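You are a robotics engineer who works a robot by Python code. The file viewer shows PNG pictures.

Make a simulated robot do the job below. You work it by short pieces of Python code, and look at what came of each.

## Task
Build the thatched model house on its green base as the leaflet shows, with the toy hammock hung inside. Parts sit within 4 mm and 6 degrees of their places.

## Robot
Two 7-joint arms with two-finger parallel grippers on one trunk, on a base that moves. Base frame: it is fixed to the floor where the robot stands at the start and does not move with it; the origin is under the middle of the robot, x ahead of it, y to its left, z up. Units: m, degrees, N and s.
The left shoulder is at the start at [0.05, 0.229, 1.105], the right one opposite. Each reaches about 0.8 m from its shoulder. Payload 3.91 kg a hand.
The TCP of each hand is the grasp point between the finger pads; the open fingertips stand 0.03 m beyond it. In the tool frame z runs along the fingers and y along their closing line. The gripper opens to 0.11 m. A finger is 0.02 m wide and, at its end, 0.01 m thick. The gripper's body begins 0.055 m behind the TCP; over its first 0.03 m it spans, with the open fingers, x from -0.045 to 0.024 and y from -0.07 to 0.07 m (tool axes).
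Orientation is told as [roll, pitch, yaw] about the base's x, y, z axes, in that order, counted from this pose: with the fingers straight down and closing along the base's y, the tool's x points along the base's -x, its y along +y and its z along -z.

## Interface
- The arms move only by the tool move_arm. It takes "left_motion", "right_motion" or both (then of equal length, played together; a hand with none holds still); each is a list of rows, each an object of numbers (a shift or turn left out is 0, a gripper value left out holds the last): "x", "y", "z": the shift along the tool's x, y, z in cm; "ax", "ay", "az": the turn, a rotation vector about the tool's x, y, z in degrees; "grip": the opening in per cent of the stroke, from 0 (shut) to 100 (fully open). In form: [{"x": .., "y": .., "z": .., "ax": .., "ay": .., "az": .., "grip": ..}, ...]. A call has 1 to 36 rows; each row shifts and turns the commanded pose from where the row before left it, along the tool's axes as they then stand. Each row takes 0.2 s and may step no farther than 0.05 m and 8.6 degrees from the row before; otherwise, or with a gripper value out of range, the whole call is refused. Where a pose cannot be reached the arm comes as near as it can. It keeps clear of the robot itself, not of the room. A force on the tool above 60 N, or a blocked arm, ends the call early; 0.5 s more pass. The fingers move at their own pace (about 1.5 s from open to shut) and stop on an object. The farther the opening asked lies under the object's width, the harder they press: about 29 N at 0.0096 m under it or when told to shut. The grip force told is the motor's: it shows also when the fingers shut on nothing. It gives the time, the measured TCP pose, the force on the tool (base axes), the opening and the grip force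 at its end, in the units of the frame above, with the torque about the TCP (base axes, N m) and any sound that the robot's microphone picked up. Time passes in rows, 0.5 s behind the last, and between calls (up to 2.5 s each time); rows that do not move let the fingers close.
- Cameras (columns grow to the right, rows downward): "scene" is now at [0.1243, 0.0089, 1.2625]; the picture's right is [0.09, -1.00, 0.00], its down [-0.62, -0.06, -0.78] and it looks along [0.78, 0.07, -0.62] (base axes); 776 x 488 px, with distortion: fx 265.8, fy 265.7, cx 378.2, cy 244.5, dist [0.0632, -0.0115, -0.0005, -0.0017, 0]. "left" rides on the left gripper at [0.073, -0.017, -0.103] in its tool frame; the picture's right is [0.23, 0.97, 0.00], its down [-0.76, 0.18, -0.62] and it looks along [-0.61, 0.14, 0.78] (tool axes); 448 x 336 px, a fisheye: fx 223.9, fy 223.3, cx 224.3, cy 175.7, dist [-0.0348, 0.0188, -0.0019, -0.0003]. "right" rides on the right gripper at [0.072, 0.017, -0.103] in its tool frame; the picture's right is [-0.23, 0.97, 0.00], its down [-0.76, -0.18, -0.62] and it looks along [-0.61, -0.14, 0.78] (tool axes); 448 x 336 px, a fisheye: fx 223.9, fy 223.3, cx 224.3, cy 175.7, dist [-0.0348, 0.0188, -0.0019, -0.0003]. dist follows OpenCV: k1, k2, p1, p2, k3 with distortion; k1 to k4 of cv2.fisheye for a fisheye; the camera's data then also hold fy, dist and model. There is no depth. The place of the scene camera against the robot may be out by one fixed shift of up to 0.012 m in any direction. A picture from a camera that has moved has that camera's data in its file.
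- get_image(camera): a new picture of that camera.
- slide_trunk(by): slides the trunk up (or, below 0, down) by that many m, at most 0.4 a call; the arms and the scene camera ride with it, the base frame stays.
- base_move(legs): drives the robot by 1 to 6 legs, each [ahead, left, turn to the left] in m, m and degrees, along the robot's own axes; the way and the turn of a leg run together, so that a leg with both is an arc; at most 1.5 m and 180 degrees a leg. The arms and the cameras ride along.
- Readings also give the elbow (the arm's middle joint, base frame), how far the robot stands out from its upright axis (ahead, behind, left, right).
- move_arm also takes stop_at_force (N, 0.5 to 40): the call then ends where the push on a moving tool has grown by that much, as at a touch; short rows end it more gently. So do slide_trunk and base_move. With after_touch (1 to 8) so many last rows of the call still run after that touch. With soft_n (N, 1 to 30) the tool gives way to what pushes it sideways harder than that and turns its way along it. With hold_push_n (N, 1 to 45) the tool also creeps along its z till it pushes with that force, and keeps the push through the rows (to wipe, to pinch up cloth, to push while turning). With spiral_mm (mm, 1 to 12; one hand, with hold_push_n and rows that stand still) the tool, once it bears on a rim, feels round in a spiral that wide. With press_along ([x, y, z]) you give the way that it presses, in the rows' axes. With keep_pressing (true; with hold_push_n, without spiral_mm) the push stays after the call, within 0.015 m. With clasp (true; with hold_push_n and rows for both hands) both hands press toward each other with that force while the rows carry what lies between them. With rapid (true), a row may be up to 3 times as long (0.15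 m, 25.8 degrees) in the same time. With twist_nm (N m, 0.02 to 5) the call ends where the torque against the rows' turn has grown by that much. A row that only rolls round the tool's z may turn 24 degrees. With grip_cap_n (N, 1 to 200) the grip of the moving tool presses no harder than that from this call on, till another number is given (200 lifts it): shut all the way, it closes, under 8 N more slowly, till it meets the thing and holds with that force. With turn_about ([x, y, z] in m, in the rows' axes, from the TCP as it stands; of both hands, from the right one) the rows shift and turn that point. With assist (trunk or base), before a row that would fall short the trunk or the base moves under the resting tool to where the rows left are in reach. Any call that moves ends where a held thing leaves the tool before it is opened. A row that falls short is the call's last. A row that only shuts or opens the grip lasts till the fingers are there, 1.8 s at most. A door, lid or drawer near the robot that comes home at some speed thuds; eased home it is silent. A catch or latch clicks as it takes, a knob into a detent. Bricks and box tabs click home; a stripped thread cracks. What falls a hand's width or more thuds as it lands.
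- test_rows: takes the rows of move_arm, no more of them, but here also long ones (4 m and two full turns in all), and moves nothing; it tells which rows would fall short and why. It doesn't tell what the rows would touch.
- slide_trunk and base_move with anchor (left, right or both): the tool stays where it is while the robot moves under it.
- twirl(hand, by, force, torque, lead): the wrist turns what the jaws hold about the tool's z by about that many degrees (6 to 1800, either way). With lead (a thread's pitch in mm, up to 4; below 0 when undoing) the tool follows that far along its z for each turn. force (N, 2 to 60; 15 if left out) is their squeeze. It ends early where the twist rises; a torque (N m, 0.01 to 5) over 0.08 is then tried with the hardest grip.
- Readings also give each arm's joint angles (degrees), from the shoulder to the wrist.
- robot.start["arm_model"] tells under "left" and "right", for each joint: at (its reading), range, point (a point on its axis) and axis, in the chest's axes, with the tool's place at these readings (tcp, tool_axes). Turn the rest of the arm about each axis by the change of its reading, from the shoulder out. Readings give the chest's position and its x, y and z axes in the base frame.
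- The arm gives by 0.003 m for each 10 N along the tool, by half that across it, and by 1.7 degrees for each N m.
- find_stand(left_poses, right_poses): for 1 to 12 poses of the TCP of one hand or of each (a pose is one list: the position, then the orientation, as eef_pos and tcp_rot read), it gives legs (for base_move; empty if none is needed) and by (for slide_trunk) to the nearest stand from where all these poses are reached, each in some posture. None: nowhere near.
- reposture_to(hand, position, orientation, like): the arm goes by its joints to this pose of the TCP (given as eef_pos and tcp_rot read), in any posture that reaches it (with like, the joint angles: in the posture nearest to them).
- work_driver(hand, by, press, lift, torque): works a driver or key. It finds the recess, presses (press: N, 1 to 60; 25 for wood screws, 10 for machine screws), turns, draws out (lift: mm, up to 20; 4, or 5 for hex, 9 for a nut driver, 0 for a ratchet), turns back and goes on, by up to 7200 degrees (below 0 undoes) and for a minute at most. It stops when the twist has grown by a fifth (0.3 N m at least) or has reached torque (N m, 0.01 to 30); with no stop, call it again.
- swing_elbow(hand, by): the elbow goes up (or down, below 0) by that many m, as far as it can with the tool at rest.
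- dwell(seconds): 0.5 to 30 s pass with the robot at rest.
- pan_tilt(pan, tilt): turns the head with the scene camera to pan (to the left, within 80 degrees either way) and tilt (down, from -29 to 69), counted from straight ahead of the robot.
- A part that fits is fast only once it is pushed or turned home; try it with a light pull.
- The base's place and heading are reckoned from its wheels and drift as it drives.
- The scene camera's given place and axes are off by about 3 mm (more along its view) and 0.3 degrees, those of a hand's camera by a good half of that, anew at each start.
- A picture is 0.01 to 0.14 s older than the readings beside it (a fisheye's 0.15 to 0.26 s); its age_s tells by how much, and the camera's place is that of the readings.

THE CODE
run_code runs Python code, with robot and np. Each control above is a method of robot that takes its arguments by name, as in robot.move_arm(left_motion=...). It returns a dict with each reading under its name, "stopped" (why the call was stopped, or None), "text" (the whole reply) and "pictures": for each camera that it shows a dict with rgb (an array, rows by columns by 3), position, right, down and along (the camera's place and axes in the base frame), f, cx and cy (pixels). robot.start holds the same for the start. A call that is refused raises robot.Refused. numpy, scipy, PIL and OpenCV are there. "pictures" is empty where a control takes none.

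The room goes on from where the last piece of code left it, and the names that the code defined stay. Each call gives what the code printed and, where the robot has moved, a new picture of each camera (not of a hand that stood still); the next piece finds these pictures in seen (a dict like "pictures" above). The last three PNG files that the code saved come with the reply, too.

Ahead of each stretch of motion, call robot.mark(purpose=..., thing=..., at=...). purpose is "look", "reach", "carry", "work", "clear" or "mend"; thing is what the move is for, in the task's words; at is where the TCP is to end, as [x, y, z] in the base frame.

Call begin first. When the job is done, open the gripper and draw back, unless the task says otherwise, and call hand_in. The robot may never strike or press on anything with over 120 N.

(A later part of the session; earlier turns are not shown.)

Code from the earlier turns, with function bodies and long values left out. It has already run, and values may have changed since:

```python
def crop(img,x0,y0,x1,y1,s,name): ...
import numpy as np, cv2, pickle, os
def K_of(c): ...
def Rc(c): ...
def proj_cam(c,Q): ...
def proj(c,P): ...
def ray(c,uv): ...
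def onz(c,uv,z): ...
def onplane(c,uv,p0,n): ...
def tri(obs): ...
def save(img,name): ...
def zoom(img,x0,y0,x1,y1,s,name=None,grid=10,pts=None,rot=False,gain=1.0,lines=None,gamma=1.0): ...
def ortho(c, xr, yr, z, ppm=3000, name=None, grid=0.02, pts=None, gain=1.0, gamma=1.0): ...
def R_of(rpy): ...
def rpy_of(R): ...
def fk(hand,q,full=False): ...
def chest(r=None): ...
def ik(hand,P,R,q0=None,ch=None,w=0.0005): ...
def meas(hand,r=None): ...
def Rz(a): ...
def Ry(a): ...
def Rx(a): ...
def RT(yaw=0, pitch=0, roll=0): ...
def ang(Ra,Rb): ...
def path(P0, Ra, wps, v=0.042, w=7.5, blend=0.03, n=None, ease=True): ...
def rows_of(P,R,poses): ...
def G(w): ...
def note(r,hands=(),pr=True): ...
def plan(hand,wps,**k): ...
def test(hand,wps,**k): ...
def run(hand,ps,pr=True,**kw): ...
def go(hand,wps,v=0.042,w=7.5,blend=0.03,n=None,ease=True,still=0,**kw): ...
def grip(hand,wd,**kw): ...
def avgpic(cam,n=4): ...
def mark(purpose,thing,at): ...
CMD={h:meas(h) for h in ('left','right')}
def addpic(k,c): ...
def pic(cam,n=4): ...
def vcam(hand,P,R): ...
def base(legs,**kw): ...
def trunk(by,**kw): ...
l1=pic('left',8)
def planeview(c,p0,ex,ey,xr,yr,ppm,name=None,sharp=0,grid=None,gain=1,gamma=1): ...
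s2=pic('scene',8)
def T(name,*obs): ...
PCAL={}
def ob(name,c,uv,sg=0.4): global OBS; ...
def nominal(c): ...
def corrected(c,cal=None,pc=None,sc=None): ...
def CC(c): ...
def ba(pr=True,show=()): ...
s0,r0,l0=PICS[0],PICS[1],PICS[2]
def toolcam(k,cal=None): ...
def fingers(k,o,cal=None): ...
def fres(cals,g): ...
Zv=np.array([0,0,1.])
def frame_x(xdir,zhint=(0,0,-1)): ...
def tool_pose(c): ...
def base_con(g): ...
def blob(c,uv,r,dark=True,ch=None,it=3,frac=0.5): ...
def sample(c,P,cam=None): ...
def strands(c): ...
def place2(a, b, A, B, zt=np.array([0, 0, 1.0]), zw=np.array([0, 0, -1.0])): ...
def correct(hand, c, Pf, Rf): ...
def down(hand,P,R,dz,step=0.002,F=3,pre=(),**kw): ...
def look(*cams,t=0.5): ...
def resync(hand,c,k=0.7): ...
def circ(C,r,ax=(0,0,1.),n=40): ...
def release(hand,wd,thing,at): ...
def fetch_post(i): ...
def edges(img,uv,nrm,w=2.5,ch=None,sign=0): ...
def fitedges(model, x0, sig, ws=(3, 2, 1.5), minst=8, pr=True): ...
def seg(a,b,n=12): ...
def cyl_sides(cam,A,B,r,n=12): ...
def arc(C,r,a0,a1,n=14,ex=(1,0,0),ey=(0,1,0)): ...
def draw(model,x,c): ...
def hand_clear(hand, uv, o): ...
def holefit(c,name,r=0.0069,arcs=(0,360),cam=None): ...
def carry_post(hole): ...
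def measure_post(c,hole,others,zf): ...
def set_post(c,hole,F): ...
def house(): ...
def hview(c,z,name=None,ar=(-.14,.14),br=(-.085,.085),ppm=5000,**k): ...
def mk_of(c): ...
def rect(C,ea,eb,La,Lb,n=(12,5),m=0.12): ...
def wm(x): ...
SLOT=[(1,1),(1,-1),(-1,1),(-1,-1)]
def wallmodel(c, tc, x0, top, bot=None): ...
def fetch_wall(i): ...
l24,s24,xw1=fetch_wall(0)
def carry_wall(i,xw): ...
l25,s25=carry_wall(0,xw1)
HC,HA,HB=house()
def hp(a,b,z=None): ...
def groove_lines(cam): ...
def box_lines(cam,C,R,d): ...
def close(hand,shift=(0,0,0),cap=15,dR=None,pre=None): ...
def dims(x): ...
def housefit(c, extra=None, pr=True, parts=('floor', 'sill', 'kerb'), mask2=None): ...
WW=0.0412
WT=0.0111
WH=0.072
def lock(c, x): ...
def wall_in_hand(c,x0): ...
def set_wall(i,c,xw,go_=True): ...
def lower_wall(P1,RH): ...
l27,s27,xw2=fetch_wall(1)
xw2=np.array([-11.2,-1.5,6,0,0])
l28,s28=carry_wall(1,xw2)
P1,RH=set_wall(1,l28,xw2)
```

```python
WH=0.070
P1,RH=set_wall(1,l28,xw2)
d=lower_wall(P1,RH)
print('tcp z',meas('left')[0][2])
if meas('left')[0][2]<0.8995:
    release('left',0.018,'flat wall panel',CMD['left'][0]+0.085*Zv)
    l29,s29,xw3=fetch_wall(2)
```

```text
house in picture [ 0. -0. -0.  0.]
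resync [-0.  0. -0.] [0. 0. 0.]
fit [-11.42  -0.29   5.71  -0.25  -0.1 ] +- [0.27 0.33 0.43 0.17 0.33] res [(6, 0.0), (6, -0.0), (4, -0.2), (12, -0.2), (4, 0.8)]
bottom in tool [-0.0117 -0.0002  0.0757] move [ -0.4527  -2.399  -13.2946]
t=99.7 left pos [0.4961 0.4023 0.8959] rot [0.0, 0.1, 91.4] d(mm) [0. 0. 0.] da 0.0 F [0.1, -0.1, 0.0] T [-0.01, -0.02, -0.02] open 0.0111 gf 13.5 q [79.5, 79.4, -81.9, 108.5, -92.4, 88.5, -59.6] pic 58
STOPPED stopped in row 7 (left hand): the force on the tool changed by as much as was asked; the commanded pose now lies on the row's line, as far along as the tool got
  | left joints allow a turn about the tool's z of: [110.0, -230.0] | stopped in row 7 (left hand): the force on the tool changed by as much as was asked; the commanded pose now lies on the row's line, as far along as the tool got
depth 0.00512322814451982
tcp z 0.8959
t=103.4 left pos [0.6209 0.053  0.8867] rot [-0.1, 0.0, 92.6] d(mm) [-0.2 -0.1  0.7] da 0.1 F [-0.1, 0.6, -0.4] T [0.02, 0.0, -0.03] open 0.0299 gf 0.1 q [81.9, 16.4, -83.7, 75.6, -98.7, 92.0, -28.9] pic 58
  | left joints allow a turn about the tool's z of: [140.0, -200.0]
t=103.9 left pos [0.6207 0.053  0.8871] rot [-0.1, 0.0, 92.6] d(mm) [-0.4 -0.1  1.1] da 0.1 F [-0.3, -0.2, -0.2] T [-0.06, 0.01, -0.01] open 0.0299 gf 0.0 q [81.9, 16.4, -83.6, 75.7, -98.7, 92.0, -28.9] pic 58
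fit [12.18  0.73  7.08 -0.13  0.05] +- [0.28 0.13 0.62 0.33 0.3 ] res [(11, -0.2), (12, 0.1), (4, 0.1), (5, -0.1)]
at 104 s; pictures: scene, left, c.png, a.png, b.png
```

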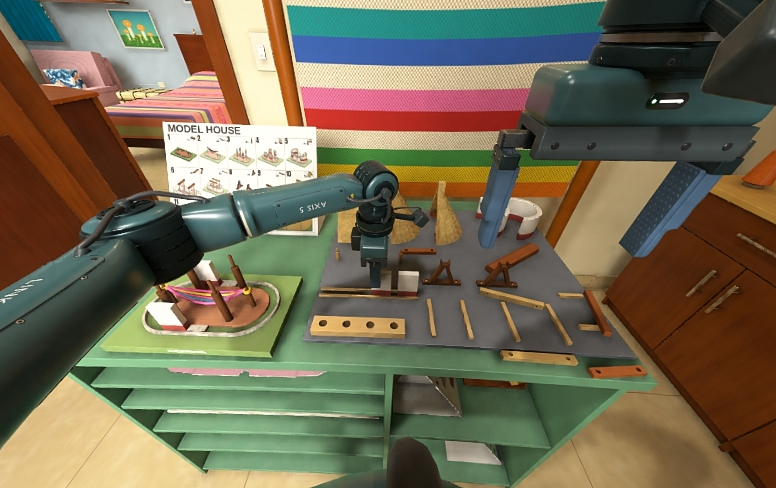

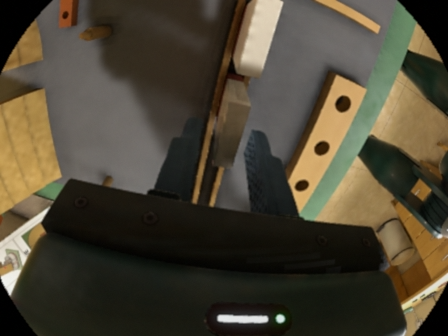

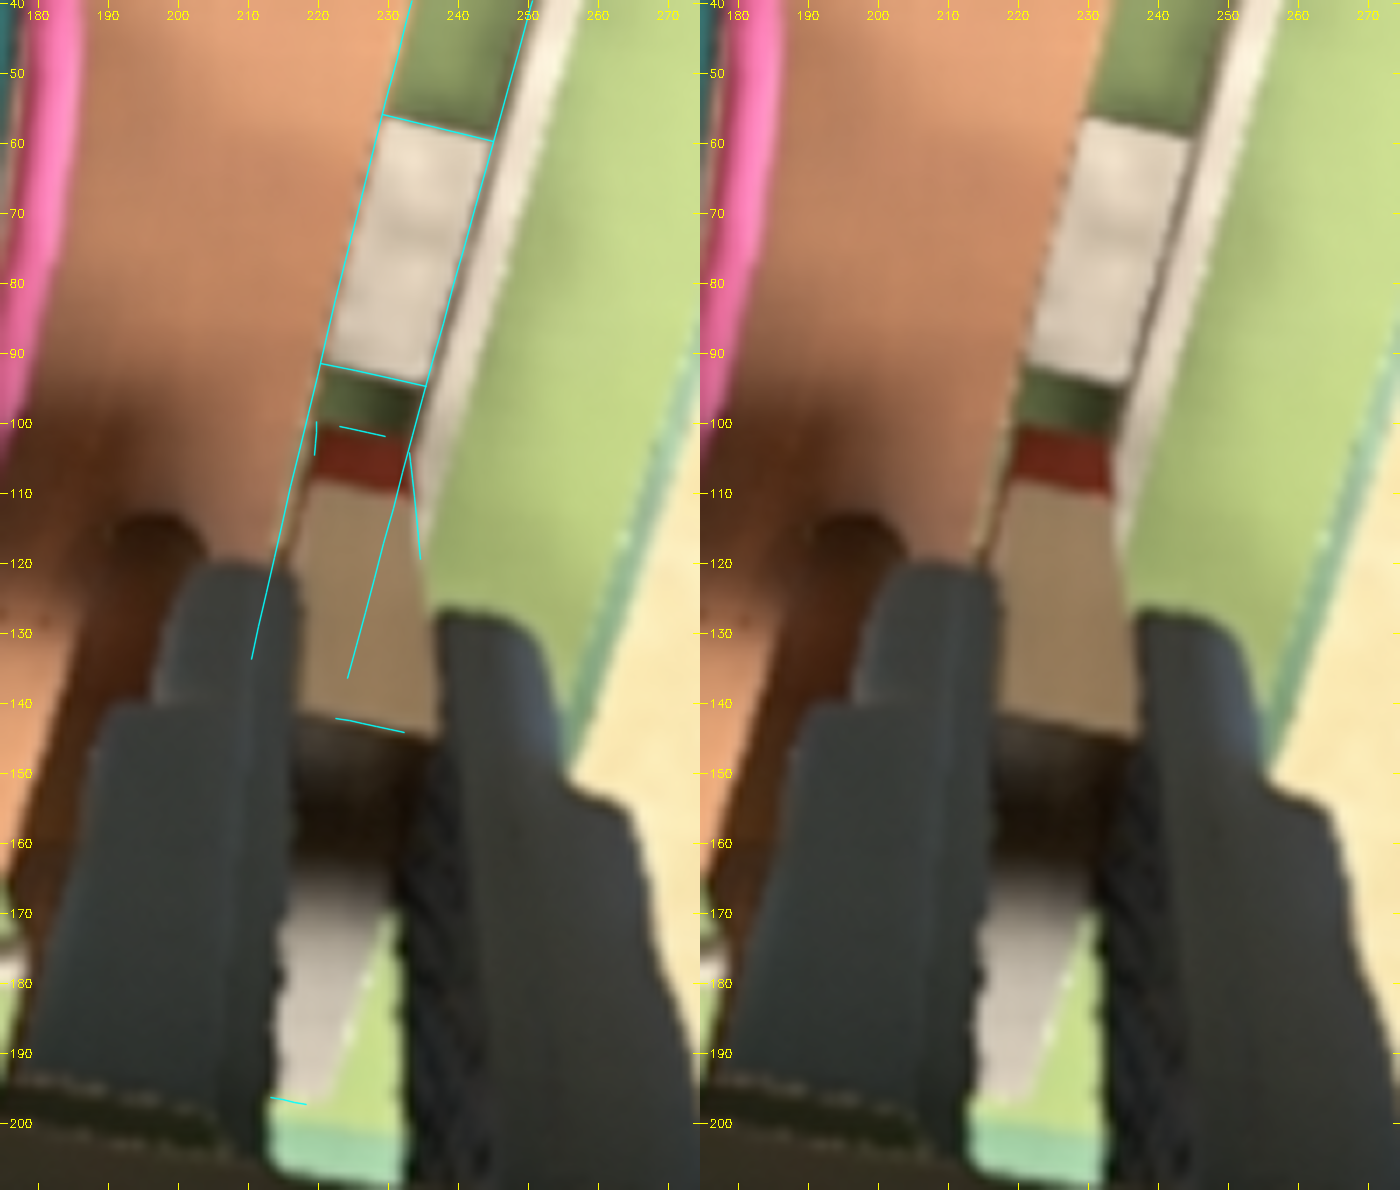

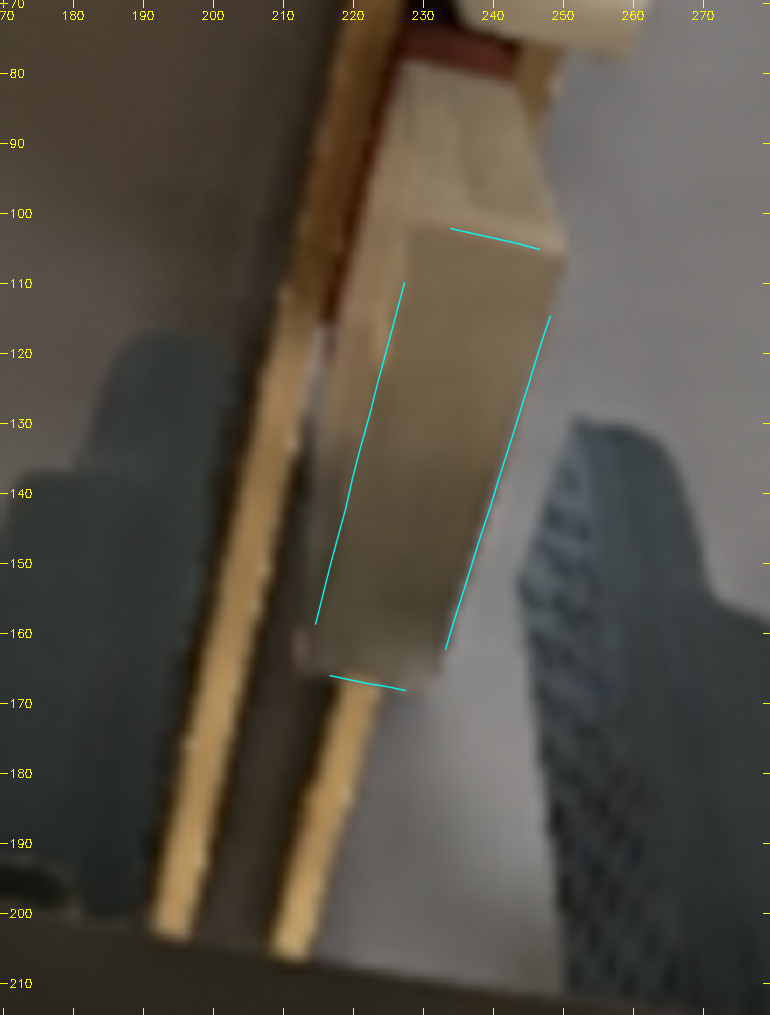

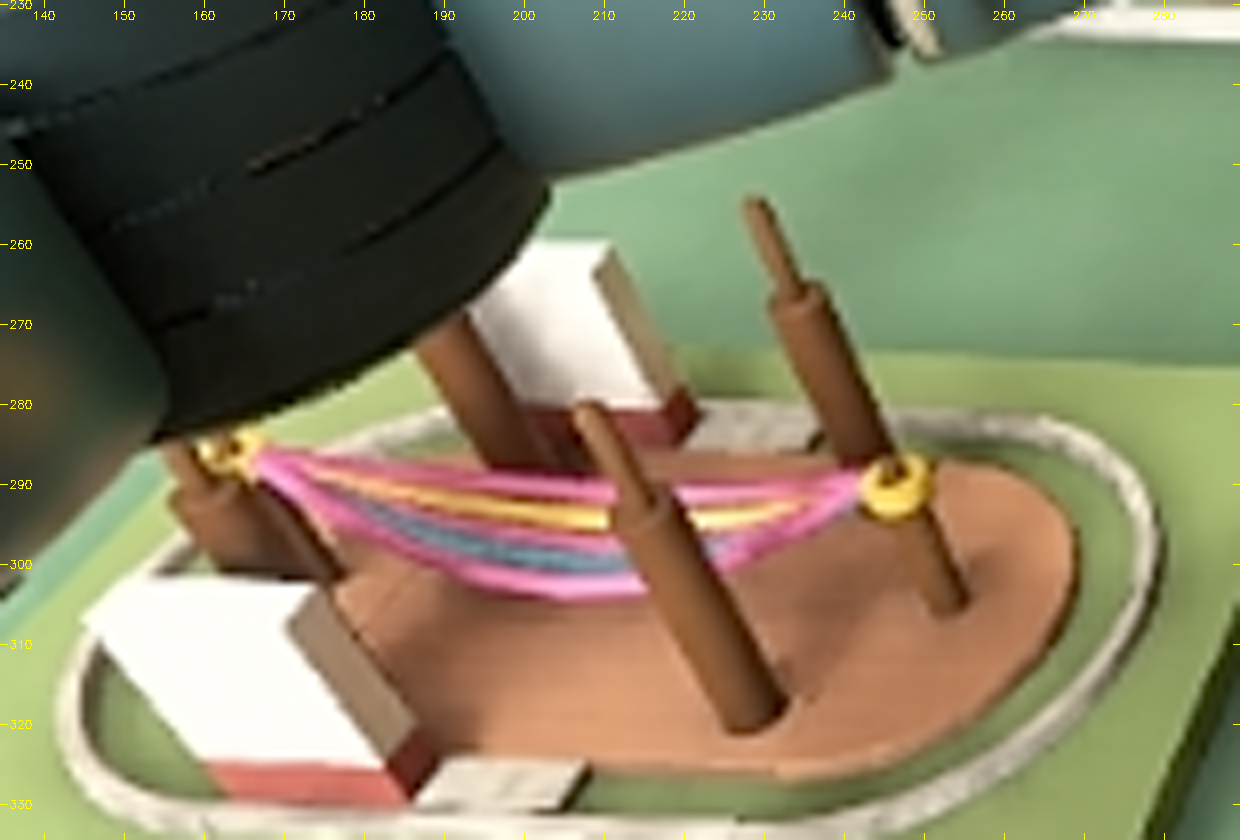

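```python
l30,s30=carry_wall(2,xw3)
P1,RH=set_wall(2,l30,xw3)
```

```text
t=105.5 left pos [0.6228 0.0523 0.886 ] rot [0.2, -0.1, 92.6] d(mm) [ 2.3 -0.8  0. ] da 0.2 F [-0.4, 0.1, -0.1] T [-0.01, -0.02, 0.01] open 0.0112 gf 13.2 q [81.9, 16.4, -83.6, 75.6, -98.4, 92.3, -29.0] pic 60
  | left joints allow a turn about the tool's z of: [140.0, -200.0]
t=108.5 left pos [0.6095 0.3539 0.9127] rot [0.2, 0.0, 92.0] d(mm) [-0.   0.4 -1.3] da 0.4 F [0.5, 0.4, -0.1] T [0.0, 0.01, 0.0] open 0.0112 gf 12.8 q [80.9, 56.2, -77.8, 84.9, -95.4, 94.3, -60.1] pic 60
  | left joints allow a turn about the tool's z of: [110.0, -230.0]
t=109.0 left pos [0.6095 0.3538 0.9131] rot [0.1, 0.0, 92.0] d(mm) [-0.   0.3 -0.9] da 0.4 F [0.4, 0.4, 0.9] T [-0.01, -0.03, -0.01] open 0.0112 gf 12.7 q [80.9, 56.2, -77.8, 84.9, -95.4, 94.3, -60.0] pic 60
house in picture [0.25 0.21 0.1  0.22]
resync [-0.8 -0.  -0. ] [-0.02  0.03  0.23]
fit [12.86 -0.01  6.59  0.11  0.21] +- [0.2  0.24 0.48 0.15 0.3 ] res [(6, -0.0), (6, -0.0), (4, 0.2), (11, -0.1), (3, 0.7)]
bottom in tool [ 0.013  -0.0003  0.0766] move [  0.5719   1.2567 -12.0511]
at 109 s; pictures: scene, left, c.png
```

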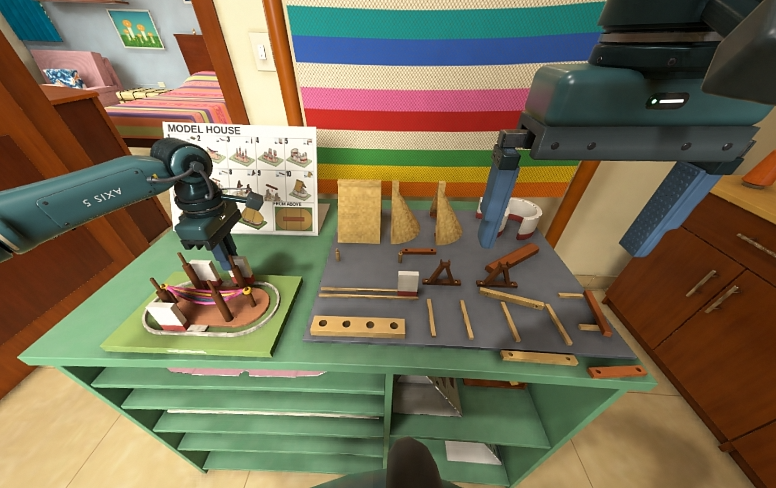

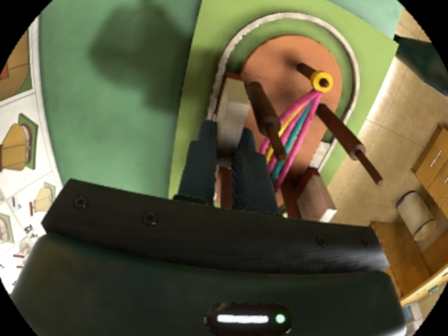

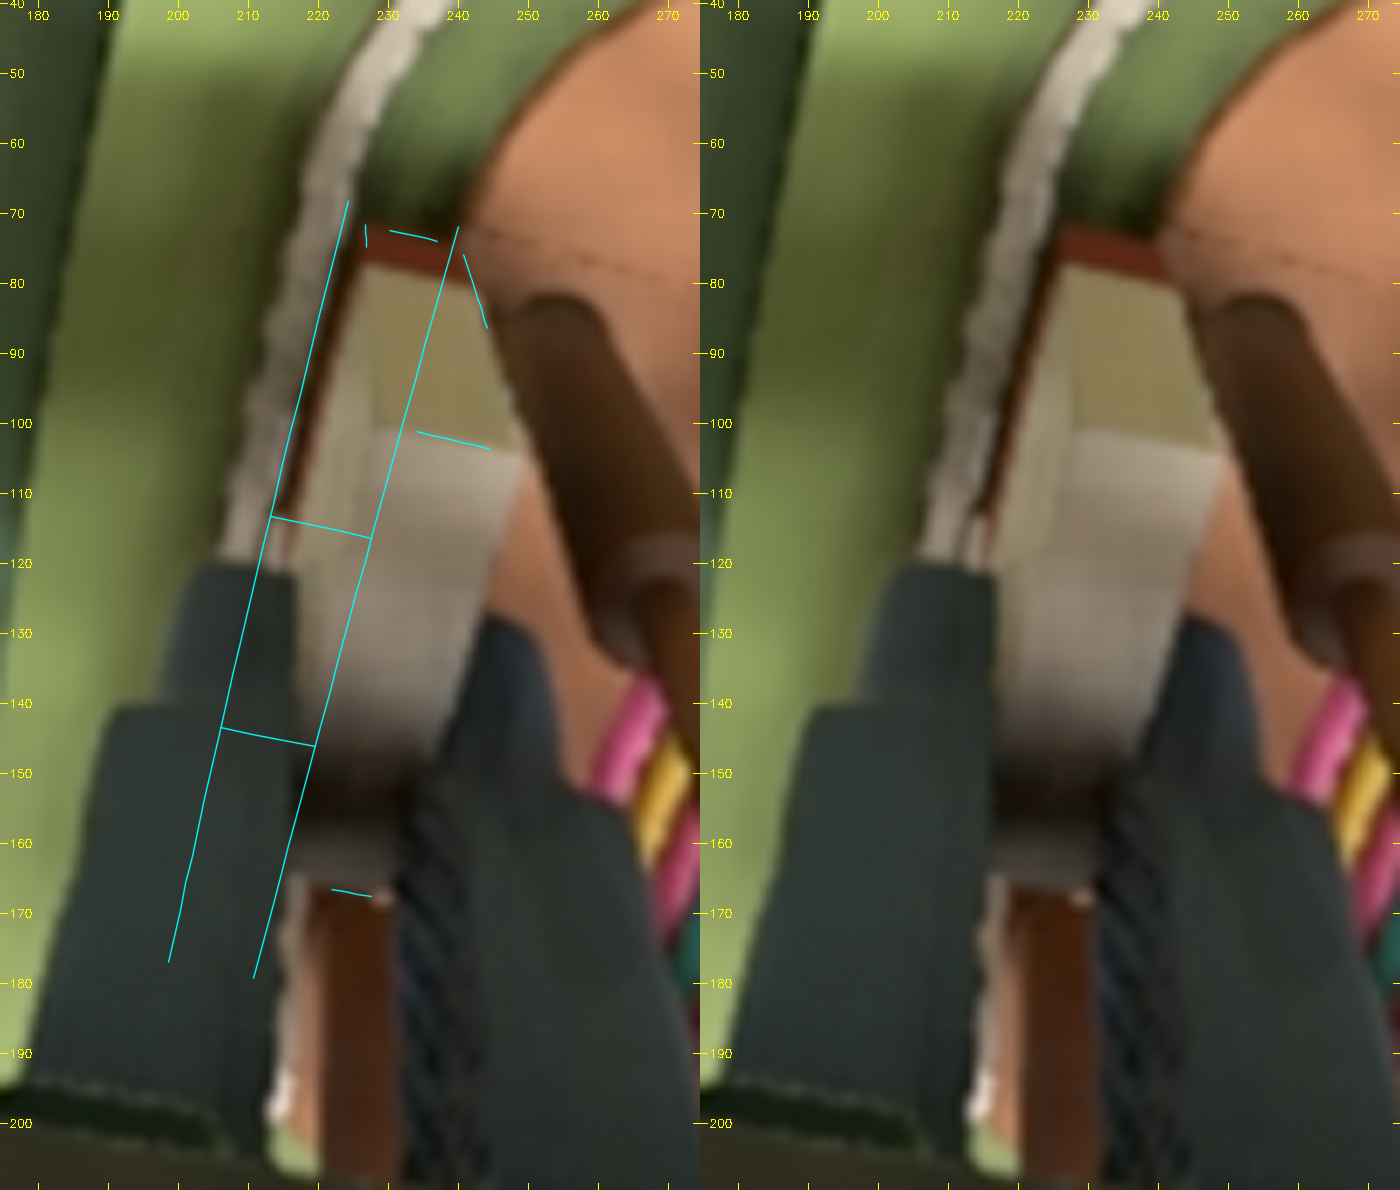

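```python
d=lower_wall(P1,RH)
print('tcp z',meas('left')[0][2])
if meas('left')[0][2]<0.8992:
    release('left',0.018,'flat wall panel',CMD['left'][0]+0.085*Zv)
    l31,s31,xw4=fetch_wall(3)
```

```text
t=111.0 left pos [0.6094 0.3557 0.8979] rot [0.0, 0.0, 91.6] d(mm) [0. 0. 0.] da 0.0 F [-0.5, 0.0, -0.7] T [0.01, -0.02, 0.0] open 0.0112 gf 13.5 q [79.3, 56.1, -78.2, 84.5, -96.2, 92.4, -60.9] pic 62
STOPPED stopped in row 7 (left hand): the force on the tool changed by as much as was asked; the commanded pose now lies on the row's line, as far along as the tool got
  | left joints allow a turn about the tool's z of: [110.0, -230.0] | stopped in row 7 (left hand): the force on the tool changed by as much as was asked; the commanded pose now lies on the row's line, as far along as the tool got
depth 0.004002026936681724
tcp z 0.8979
t=114.8 left pos [ 0.6237 -0.0036  0.8854] rot [0.1, 0.3, 92.5] d(mm) [ 0.2  0.  -0.6] da 0.4 F [-0.5, -0.6, -0.2] T [0.0, -0.02, 0.03] open 0.0302 gf 0.2 q [81.3, 6.7, -82.5, 67.4, -100.3, 92.4, -27.7] pic 62
  | left joints allow a turn about the tool's z of: [140.0, -200.0]
t=115.3 left pos [ 0.6237 -0.0034  0.8854] rot [0.1, 0.3, 92.5] d(mm) [ 0.2  0.2 -0.6] da 0.4 F [-0.3, -0.5, 0.3] T [-0.02, -0.04, 0.02] open 0.0302 gf 0.1 q [81.2, 6.8, -82.5, 67.4, -100.3, 92.4, -27.7] pic 62
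fit [12.71 -1.21  5.23 -0.24 -0.1 ] +- [0.34 0.12 0.59 0.34 0.31] res [(7, 0.0), (11, 0.0), (5, -0.1), (2, 0.2)]
at 115 s; pictures: scene, left, a.png, b.png
```

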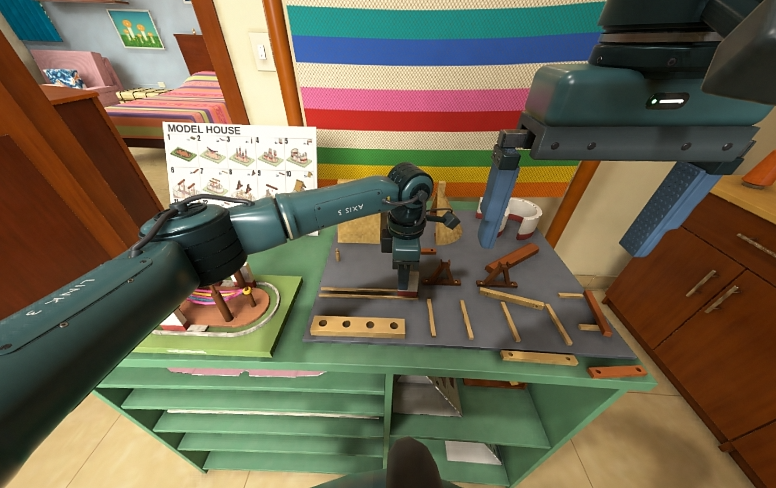

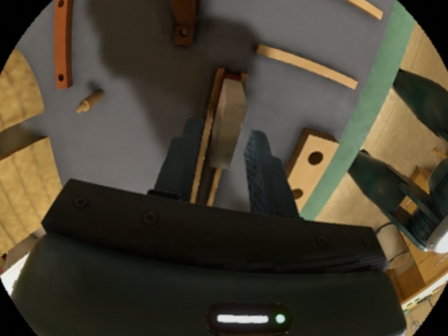

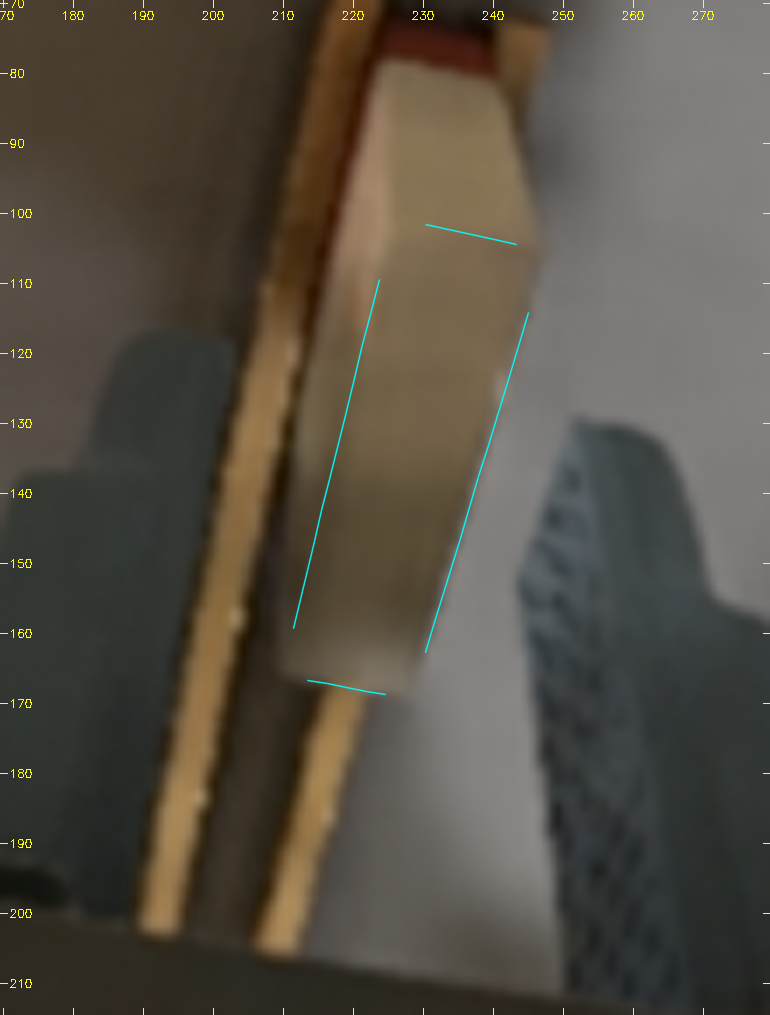

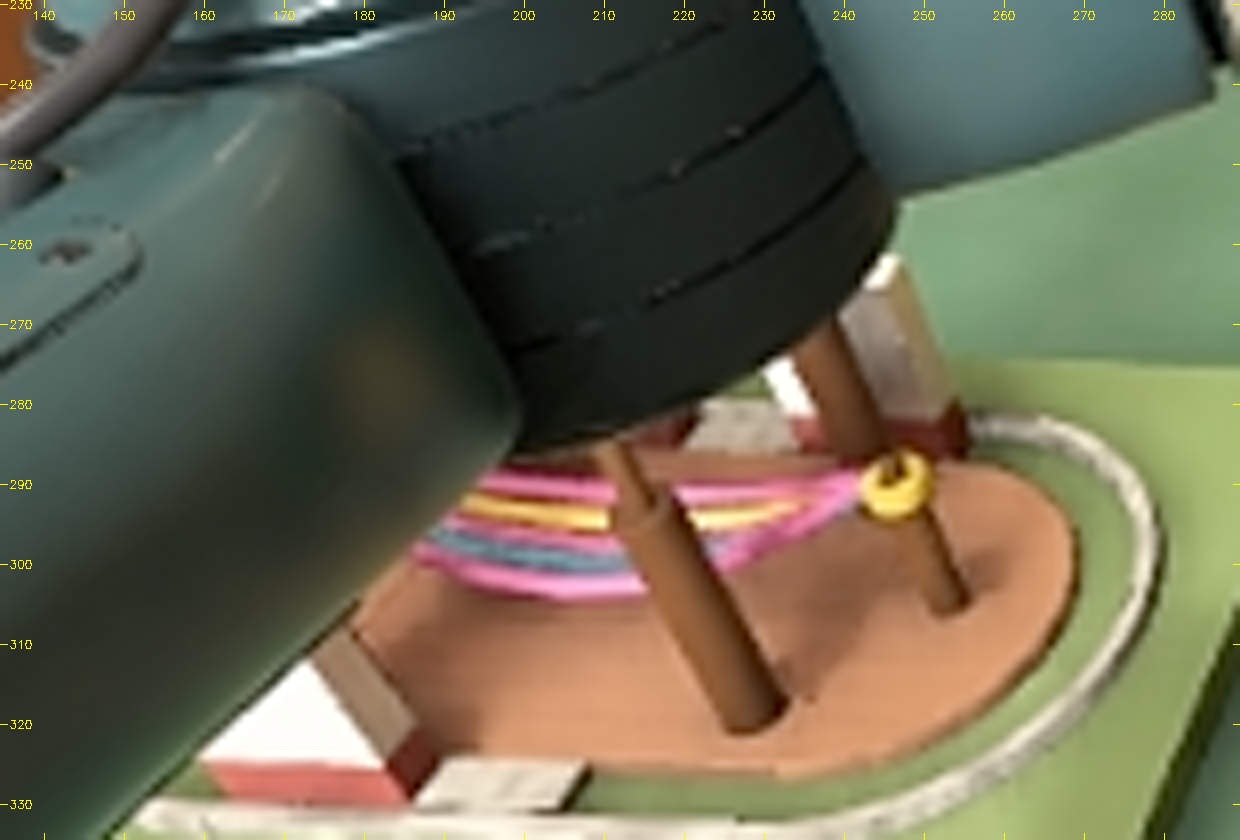

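```python
l32,s32=carry_wall(3,xw4)
P1,RH=set_wall(3,l32,xw4)
```

```text
t=116.8 left pos [ 0.6255 -0.0023  0.8843] rot [0.1, 0.3, 92.6] d(mm) [ 0.9  1.3 -1.7] da 0.3 F [0.5, 0.2, 0.0] T [0.04, -0.01, -0.02] open 0.0112 gf 12.8 q [81.3, 6.7, -82.5, 67.1, -100.3, 92.4, -27.9] pic 64
  | left joints allow a turn about the tool's z of: [140.0, -200.0]
t=120.2 left pos [0.4973 0.3512 0.9135] rot [-0.1, 0.0, 91.6] d(mm) [-0.3  0.4 -0.5] da 0.1 F [0.1, 0.6, -0.8] T [0.03, 0.0, 0.03] open 0.0112 gf 13.0 q [77.1, 74.1, -77.0, 113.2, -93.1, 91.9, -49.9] pic 64
  | left joints allow a turn about the tool's z of: [120.0, -220.0]
t=120.7 left pos [0.4971 0.3511 0.914 ] rot [-0.1, 0.0, 91.6] d(mm) [-0.5  0.3  0. ] da 0.1 F [0.4, 0.3, 0.1] T [0.02, 0.0, -0.04] open 0.0112 gf 12.8 q [77.1, 74.1, -77.0, 113.3, -93.0, 91.9, -49.8] pic 64
house in picture [ 0.24  0.34  0.04 -0.05]
resync [-0.4 -0.4  0.3] [ 0.14 -0.06 -0.24]
fit [12.54  0.11  6.14 -0.22  0.07] +- [0.16 0.25 0.35 0.18 0.28] res [(6, -0.0), (6, -0.1), (4, 0.0), (12, -0.0), (1, 0.9)]
bottom in tool [0.0123 0.     0.0761] move [  0.3674   0.3658 -12.8702]
at 121 s; pictures: scene, left, c.png
```

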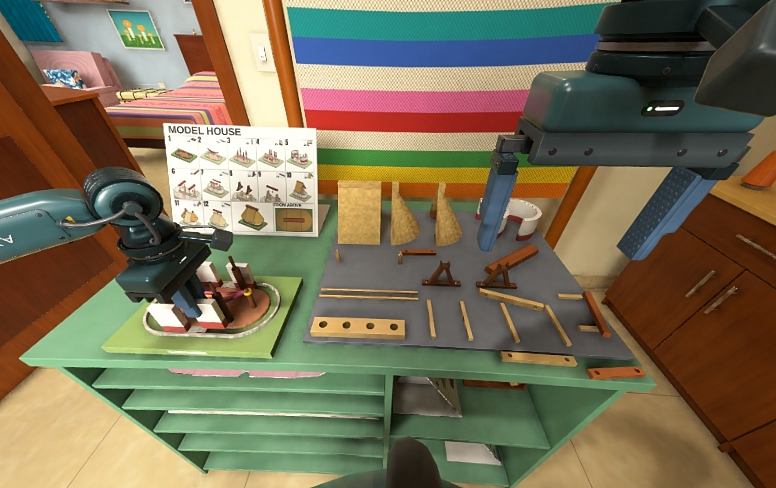

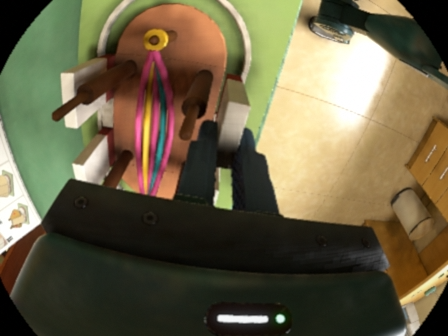

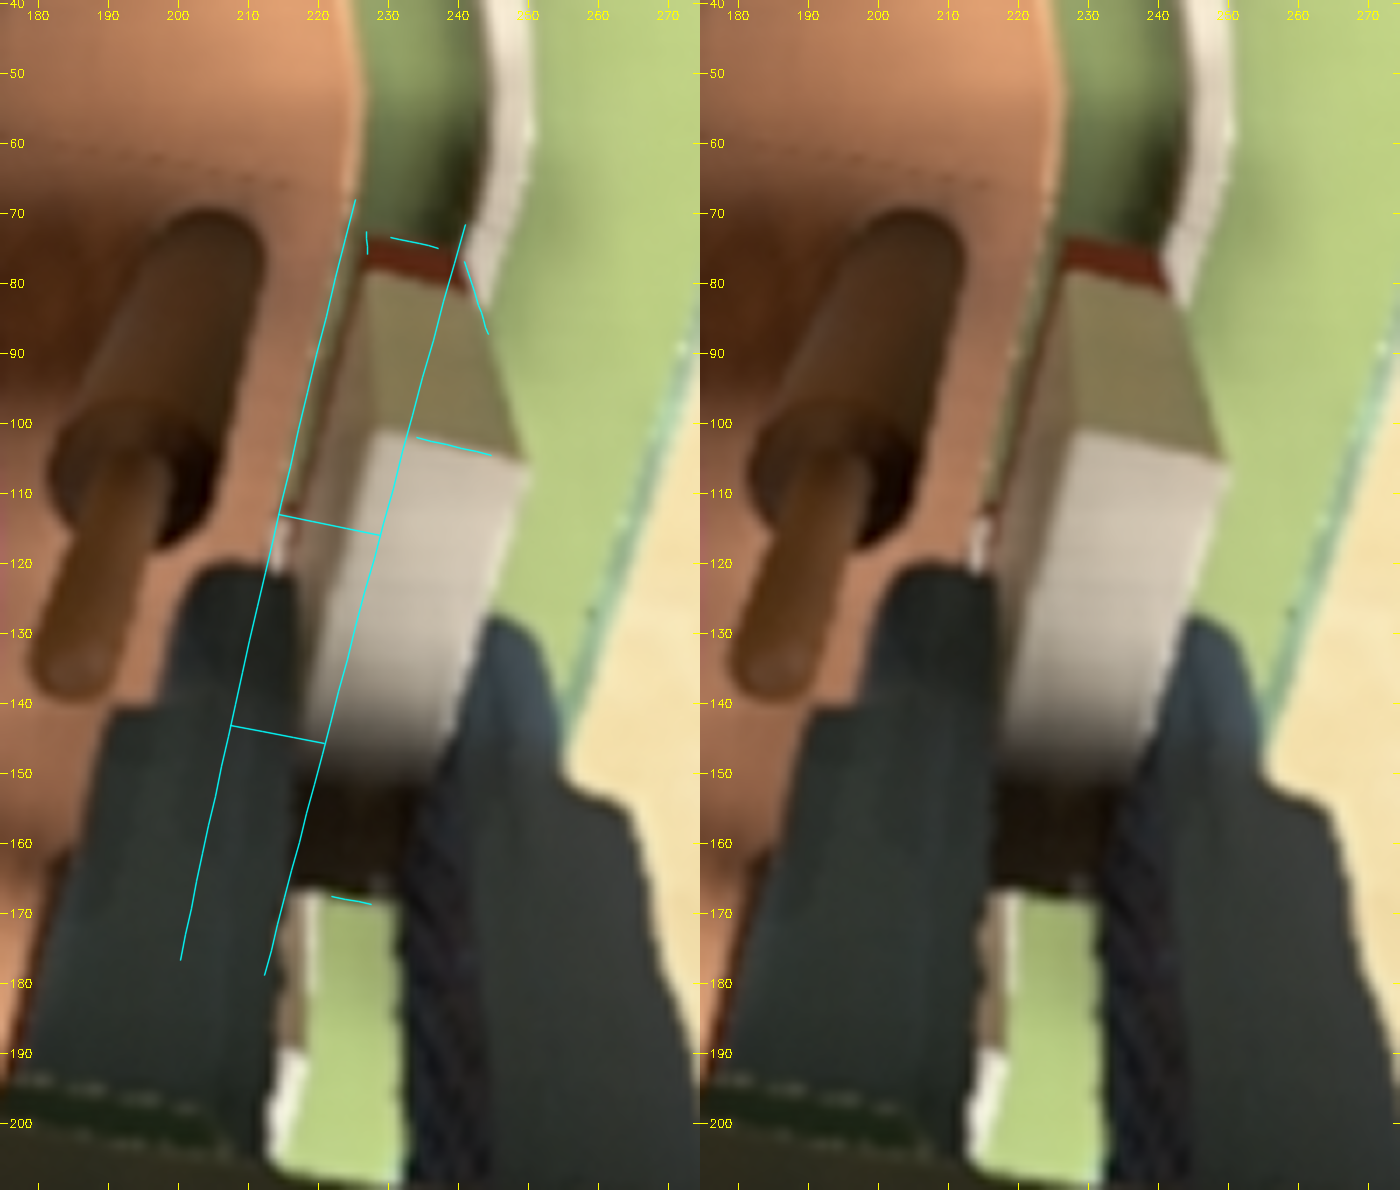

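```python
d=lower_wall(P1,RH)
print('tcp z',meas('left')[0][2])
l33,s33=look('left','scene')
r2=pic('right',6)
save(np.hstack([zoom(s0,465,172,540,230,9),zoom(s2,470,187,550,245,9)]),'a.png')
save(np.hstack([zoom(s33,470,187,550,245,9),zoom(s27,470,187,550,245,9)]),'b.png')
save(np.hstack([zoom(l1,5,165,65,225,11),zoom(l0,15,180,65,240,11)]),'c.png')
```

```text
t=122.7 left pos [0.4988 0.3517 0.896 ] rot [-0.1, 0.0, 91.6] d(mm) [0. 0. 0.] da 0.0 F [0.0, 0.6, -0.6] T [-0.02, -0.01, -0.02] open 0.0112 gf 13.5 q [75.0, 73.9, -77.9, 112.8, -94.7, 89.5, -50.0] pic 66
STOPPED stopped in row 7 (left hand): the force on the tool changed by as much as was asked; the commanded pose now lies on the row's line, as far along as the tool got
  | left joints allow a turn about the tool's z of: [120.0, -220.0] | stopped in row 7 (left hand): the force on the tool changed by as much as was asked; the commanded pose now lies on the row's line, as far along as the tool got
depth 0.005452002640298104
tcp z 0.896
t=123.2 left pos [0.4988 0.3516 0.896 ] rot [-0.1, 0.0, 91.6] d(mm) [1.3 0.9 0. ] da 0.1 F [0.6, -0.1, 0.5] T [0.0, -0.03, -0.04] open 0.0112 gf 14.3 q [75.0, 73.9, -77.9, 112.8, -94.7, 89.5, -50.0] pic 66
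at 123 s; pictures: scene, left, a.png, b.png, c.png
```

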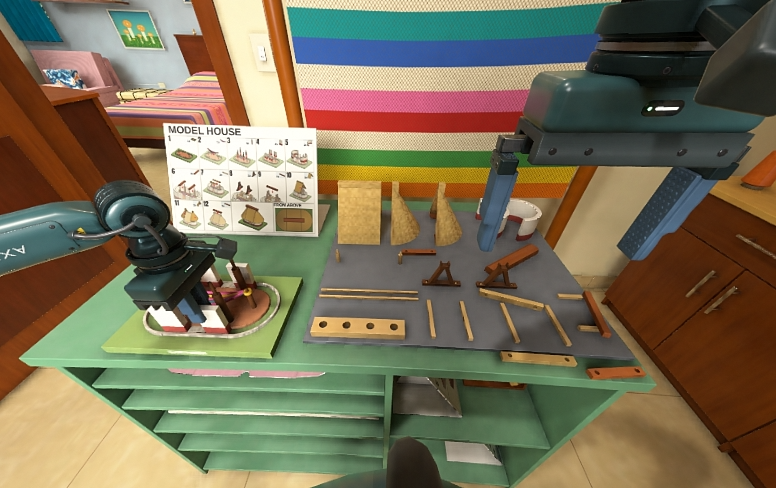

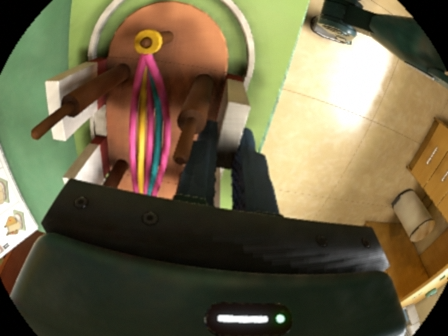

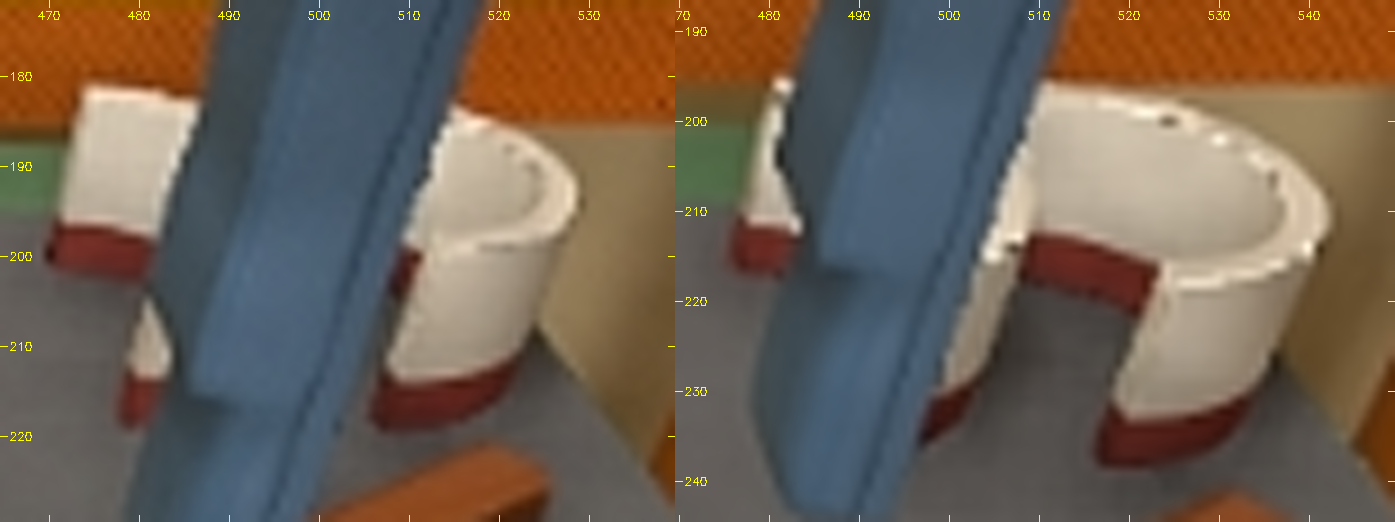

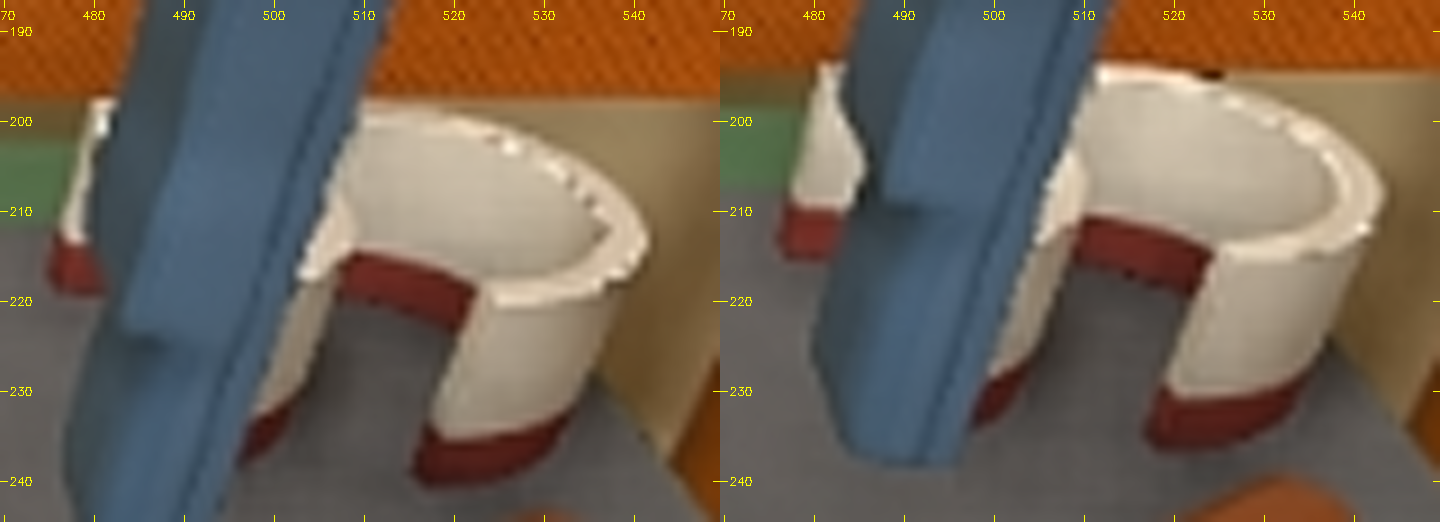

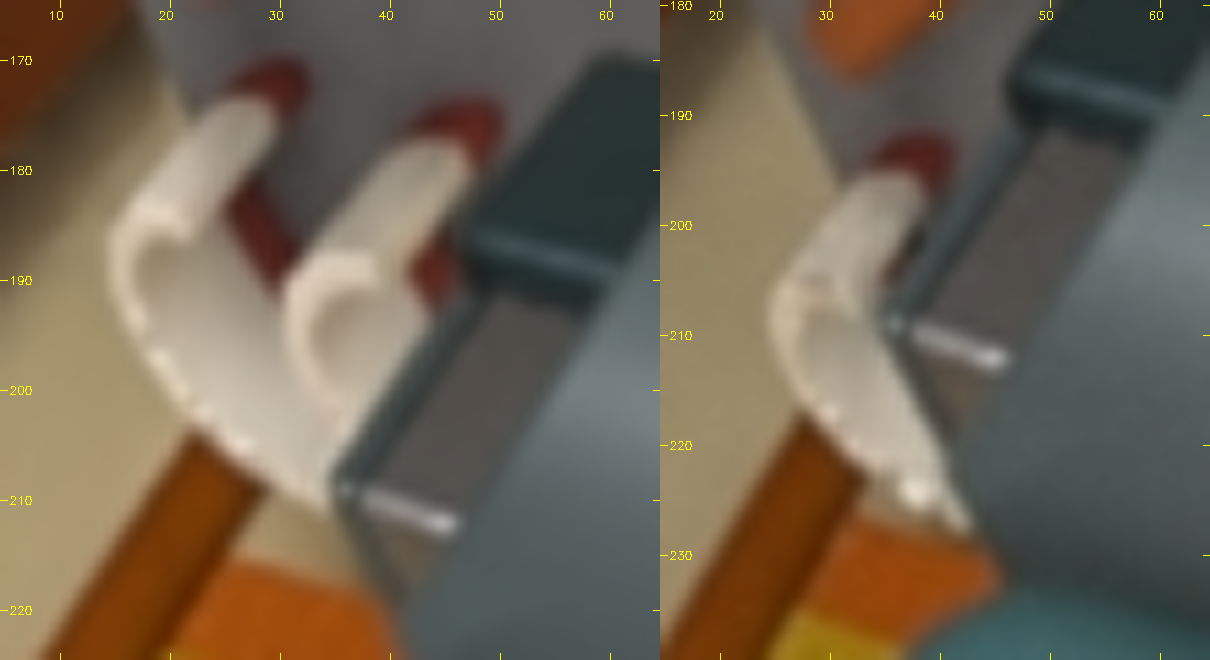

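```python
ZM=0.8085
c2,c0=CC(s2),CC(s0)
print('outer wall near end foot',onz(c2,[(516.5,237.7)],ZM),onz(c0,[(506,218.7)],ZM))
print('inner wall near end foot',onz(c0,[(478,219)],ZM),'far end foot (inner face)',onz(c0,[(470,201)],ZM),onz(c2,[(475.6,216.3)],ZM))
print('outer wall top right',onz(c2,[(542,210),(524,218.3)],ZM+.07))
print('roof mid feet',onz(c2,[(337,241),(379.5,242)],ZM))
print('cone1 feet',onz(c2,[(390.5,242.5),(419.5,228)],ZM),'cone2',onz(c2,[(435.5,243.3),(462,231)],ZM))
print('mat/table far edge',onz(c2,[(400,208),(450,209)],ZM),onz(c2,[(400,198.5),(450,199.5)],0.804))
print('table front',onz(c2,[(20,357),(300,363),(656,381)],0.804))
ortho(CC(s2),(0.45,1.08),(-0.45,0.22),ZM,1700,'a.png',grid=0.05)
zoom(s33,325,170,480,255,9,'b.png');
```

```text
outer wall near end foot [[ 0.8672 -0.3213  0.8085]] [[ 0.8675 -0.3207  0.8085]]
inner wall near end foot [[ 0.8584 -0.2352  0.8085]] far end foot (inner face) [[ 0.974  -0.2303  0.8085]] [[ 0.9735 -0.2297  0.8085]]
outer wall top right [[ 0.9055 -0.3767  0.8785]
 [ 0.8577 -0.3156  0.8785]]
roof mid feet [[0.8034 0.1814 0.8085]
 [0.8104 0.062  0.8085]]
cone1 feet [[ 0.811   0.0311  0.8085]
 [ 0.8909 -0.0513  0.8085]] cone2 [[ 0.8194 -0.0936  0.8085]
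 [ 0.8868 -0.1752  0.8085]]
mat/table far edge [[ 1.0042  0.0109  0.8085]
 [ 1.0127 -0.1546  0.8085]] [[ 1.0791  0.0132  0.804 ]
 [ 1.0875 -0.1636  0.804 ]]
table front [[ 0.4299  0.6485  0.804 ]
 [ 0.4531  0.169   0.804 ]
 [ 0.4873 -0.4217  0.804 ]]
at 123 s; pictures: a.png, b.png
```

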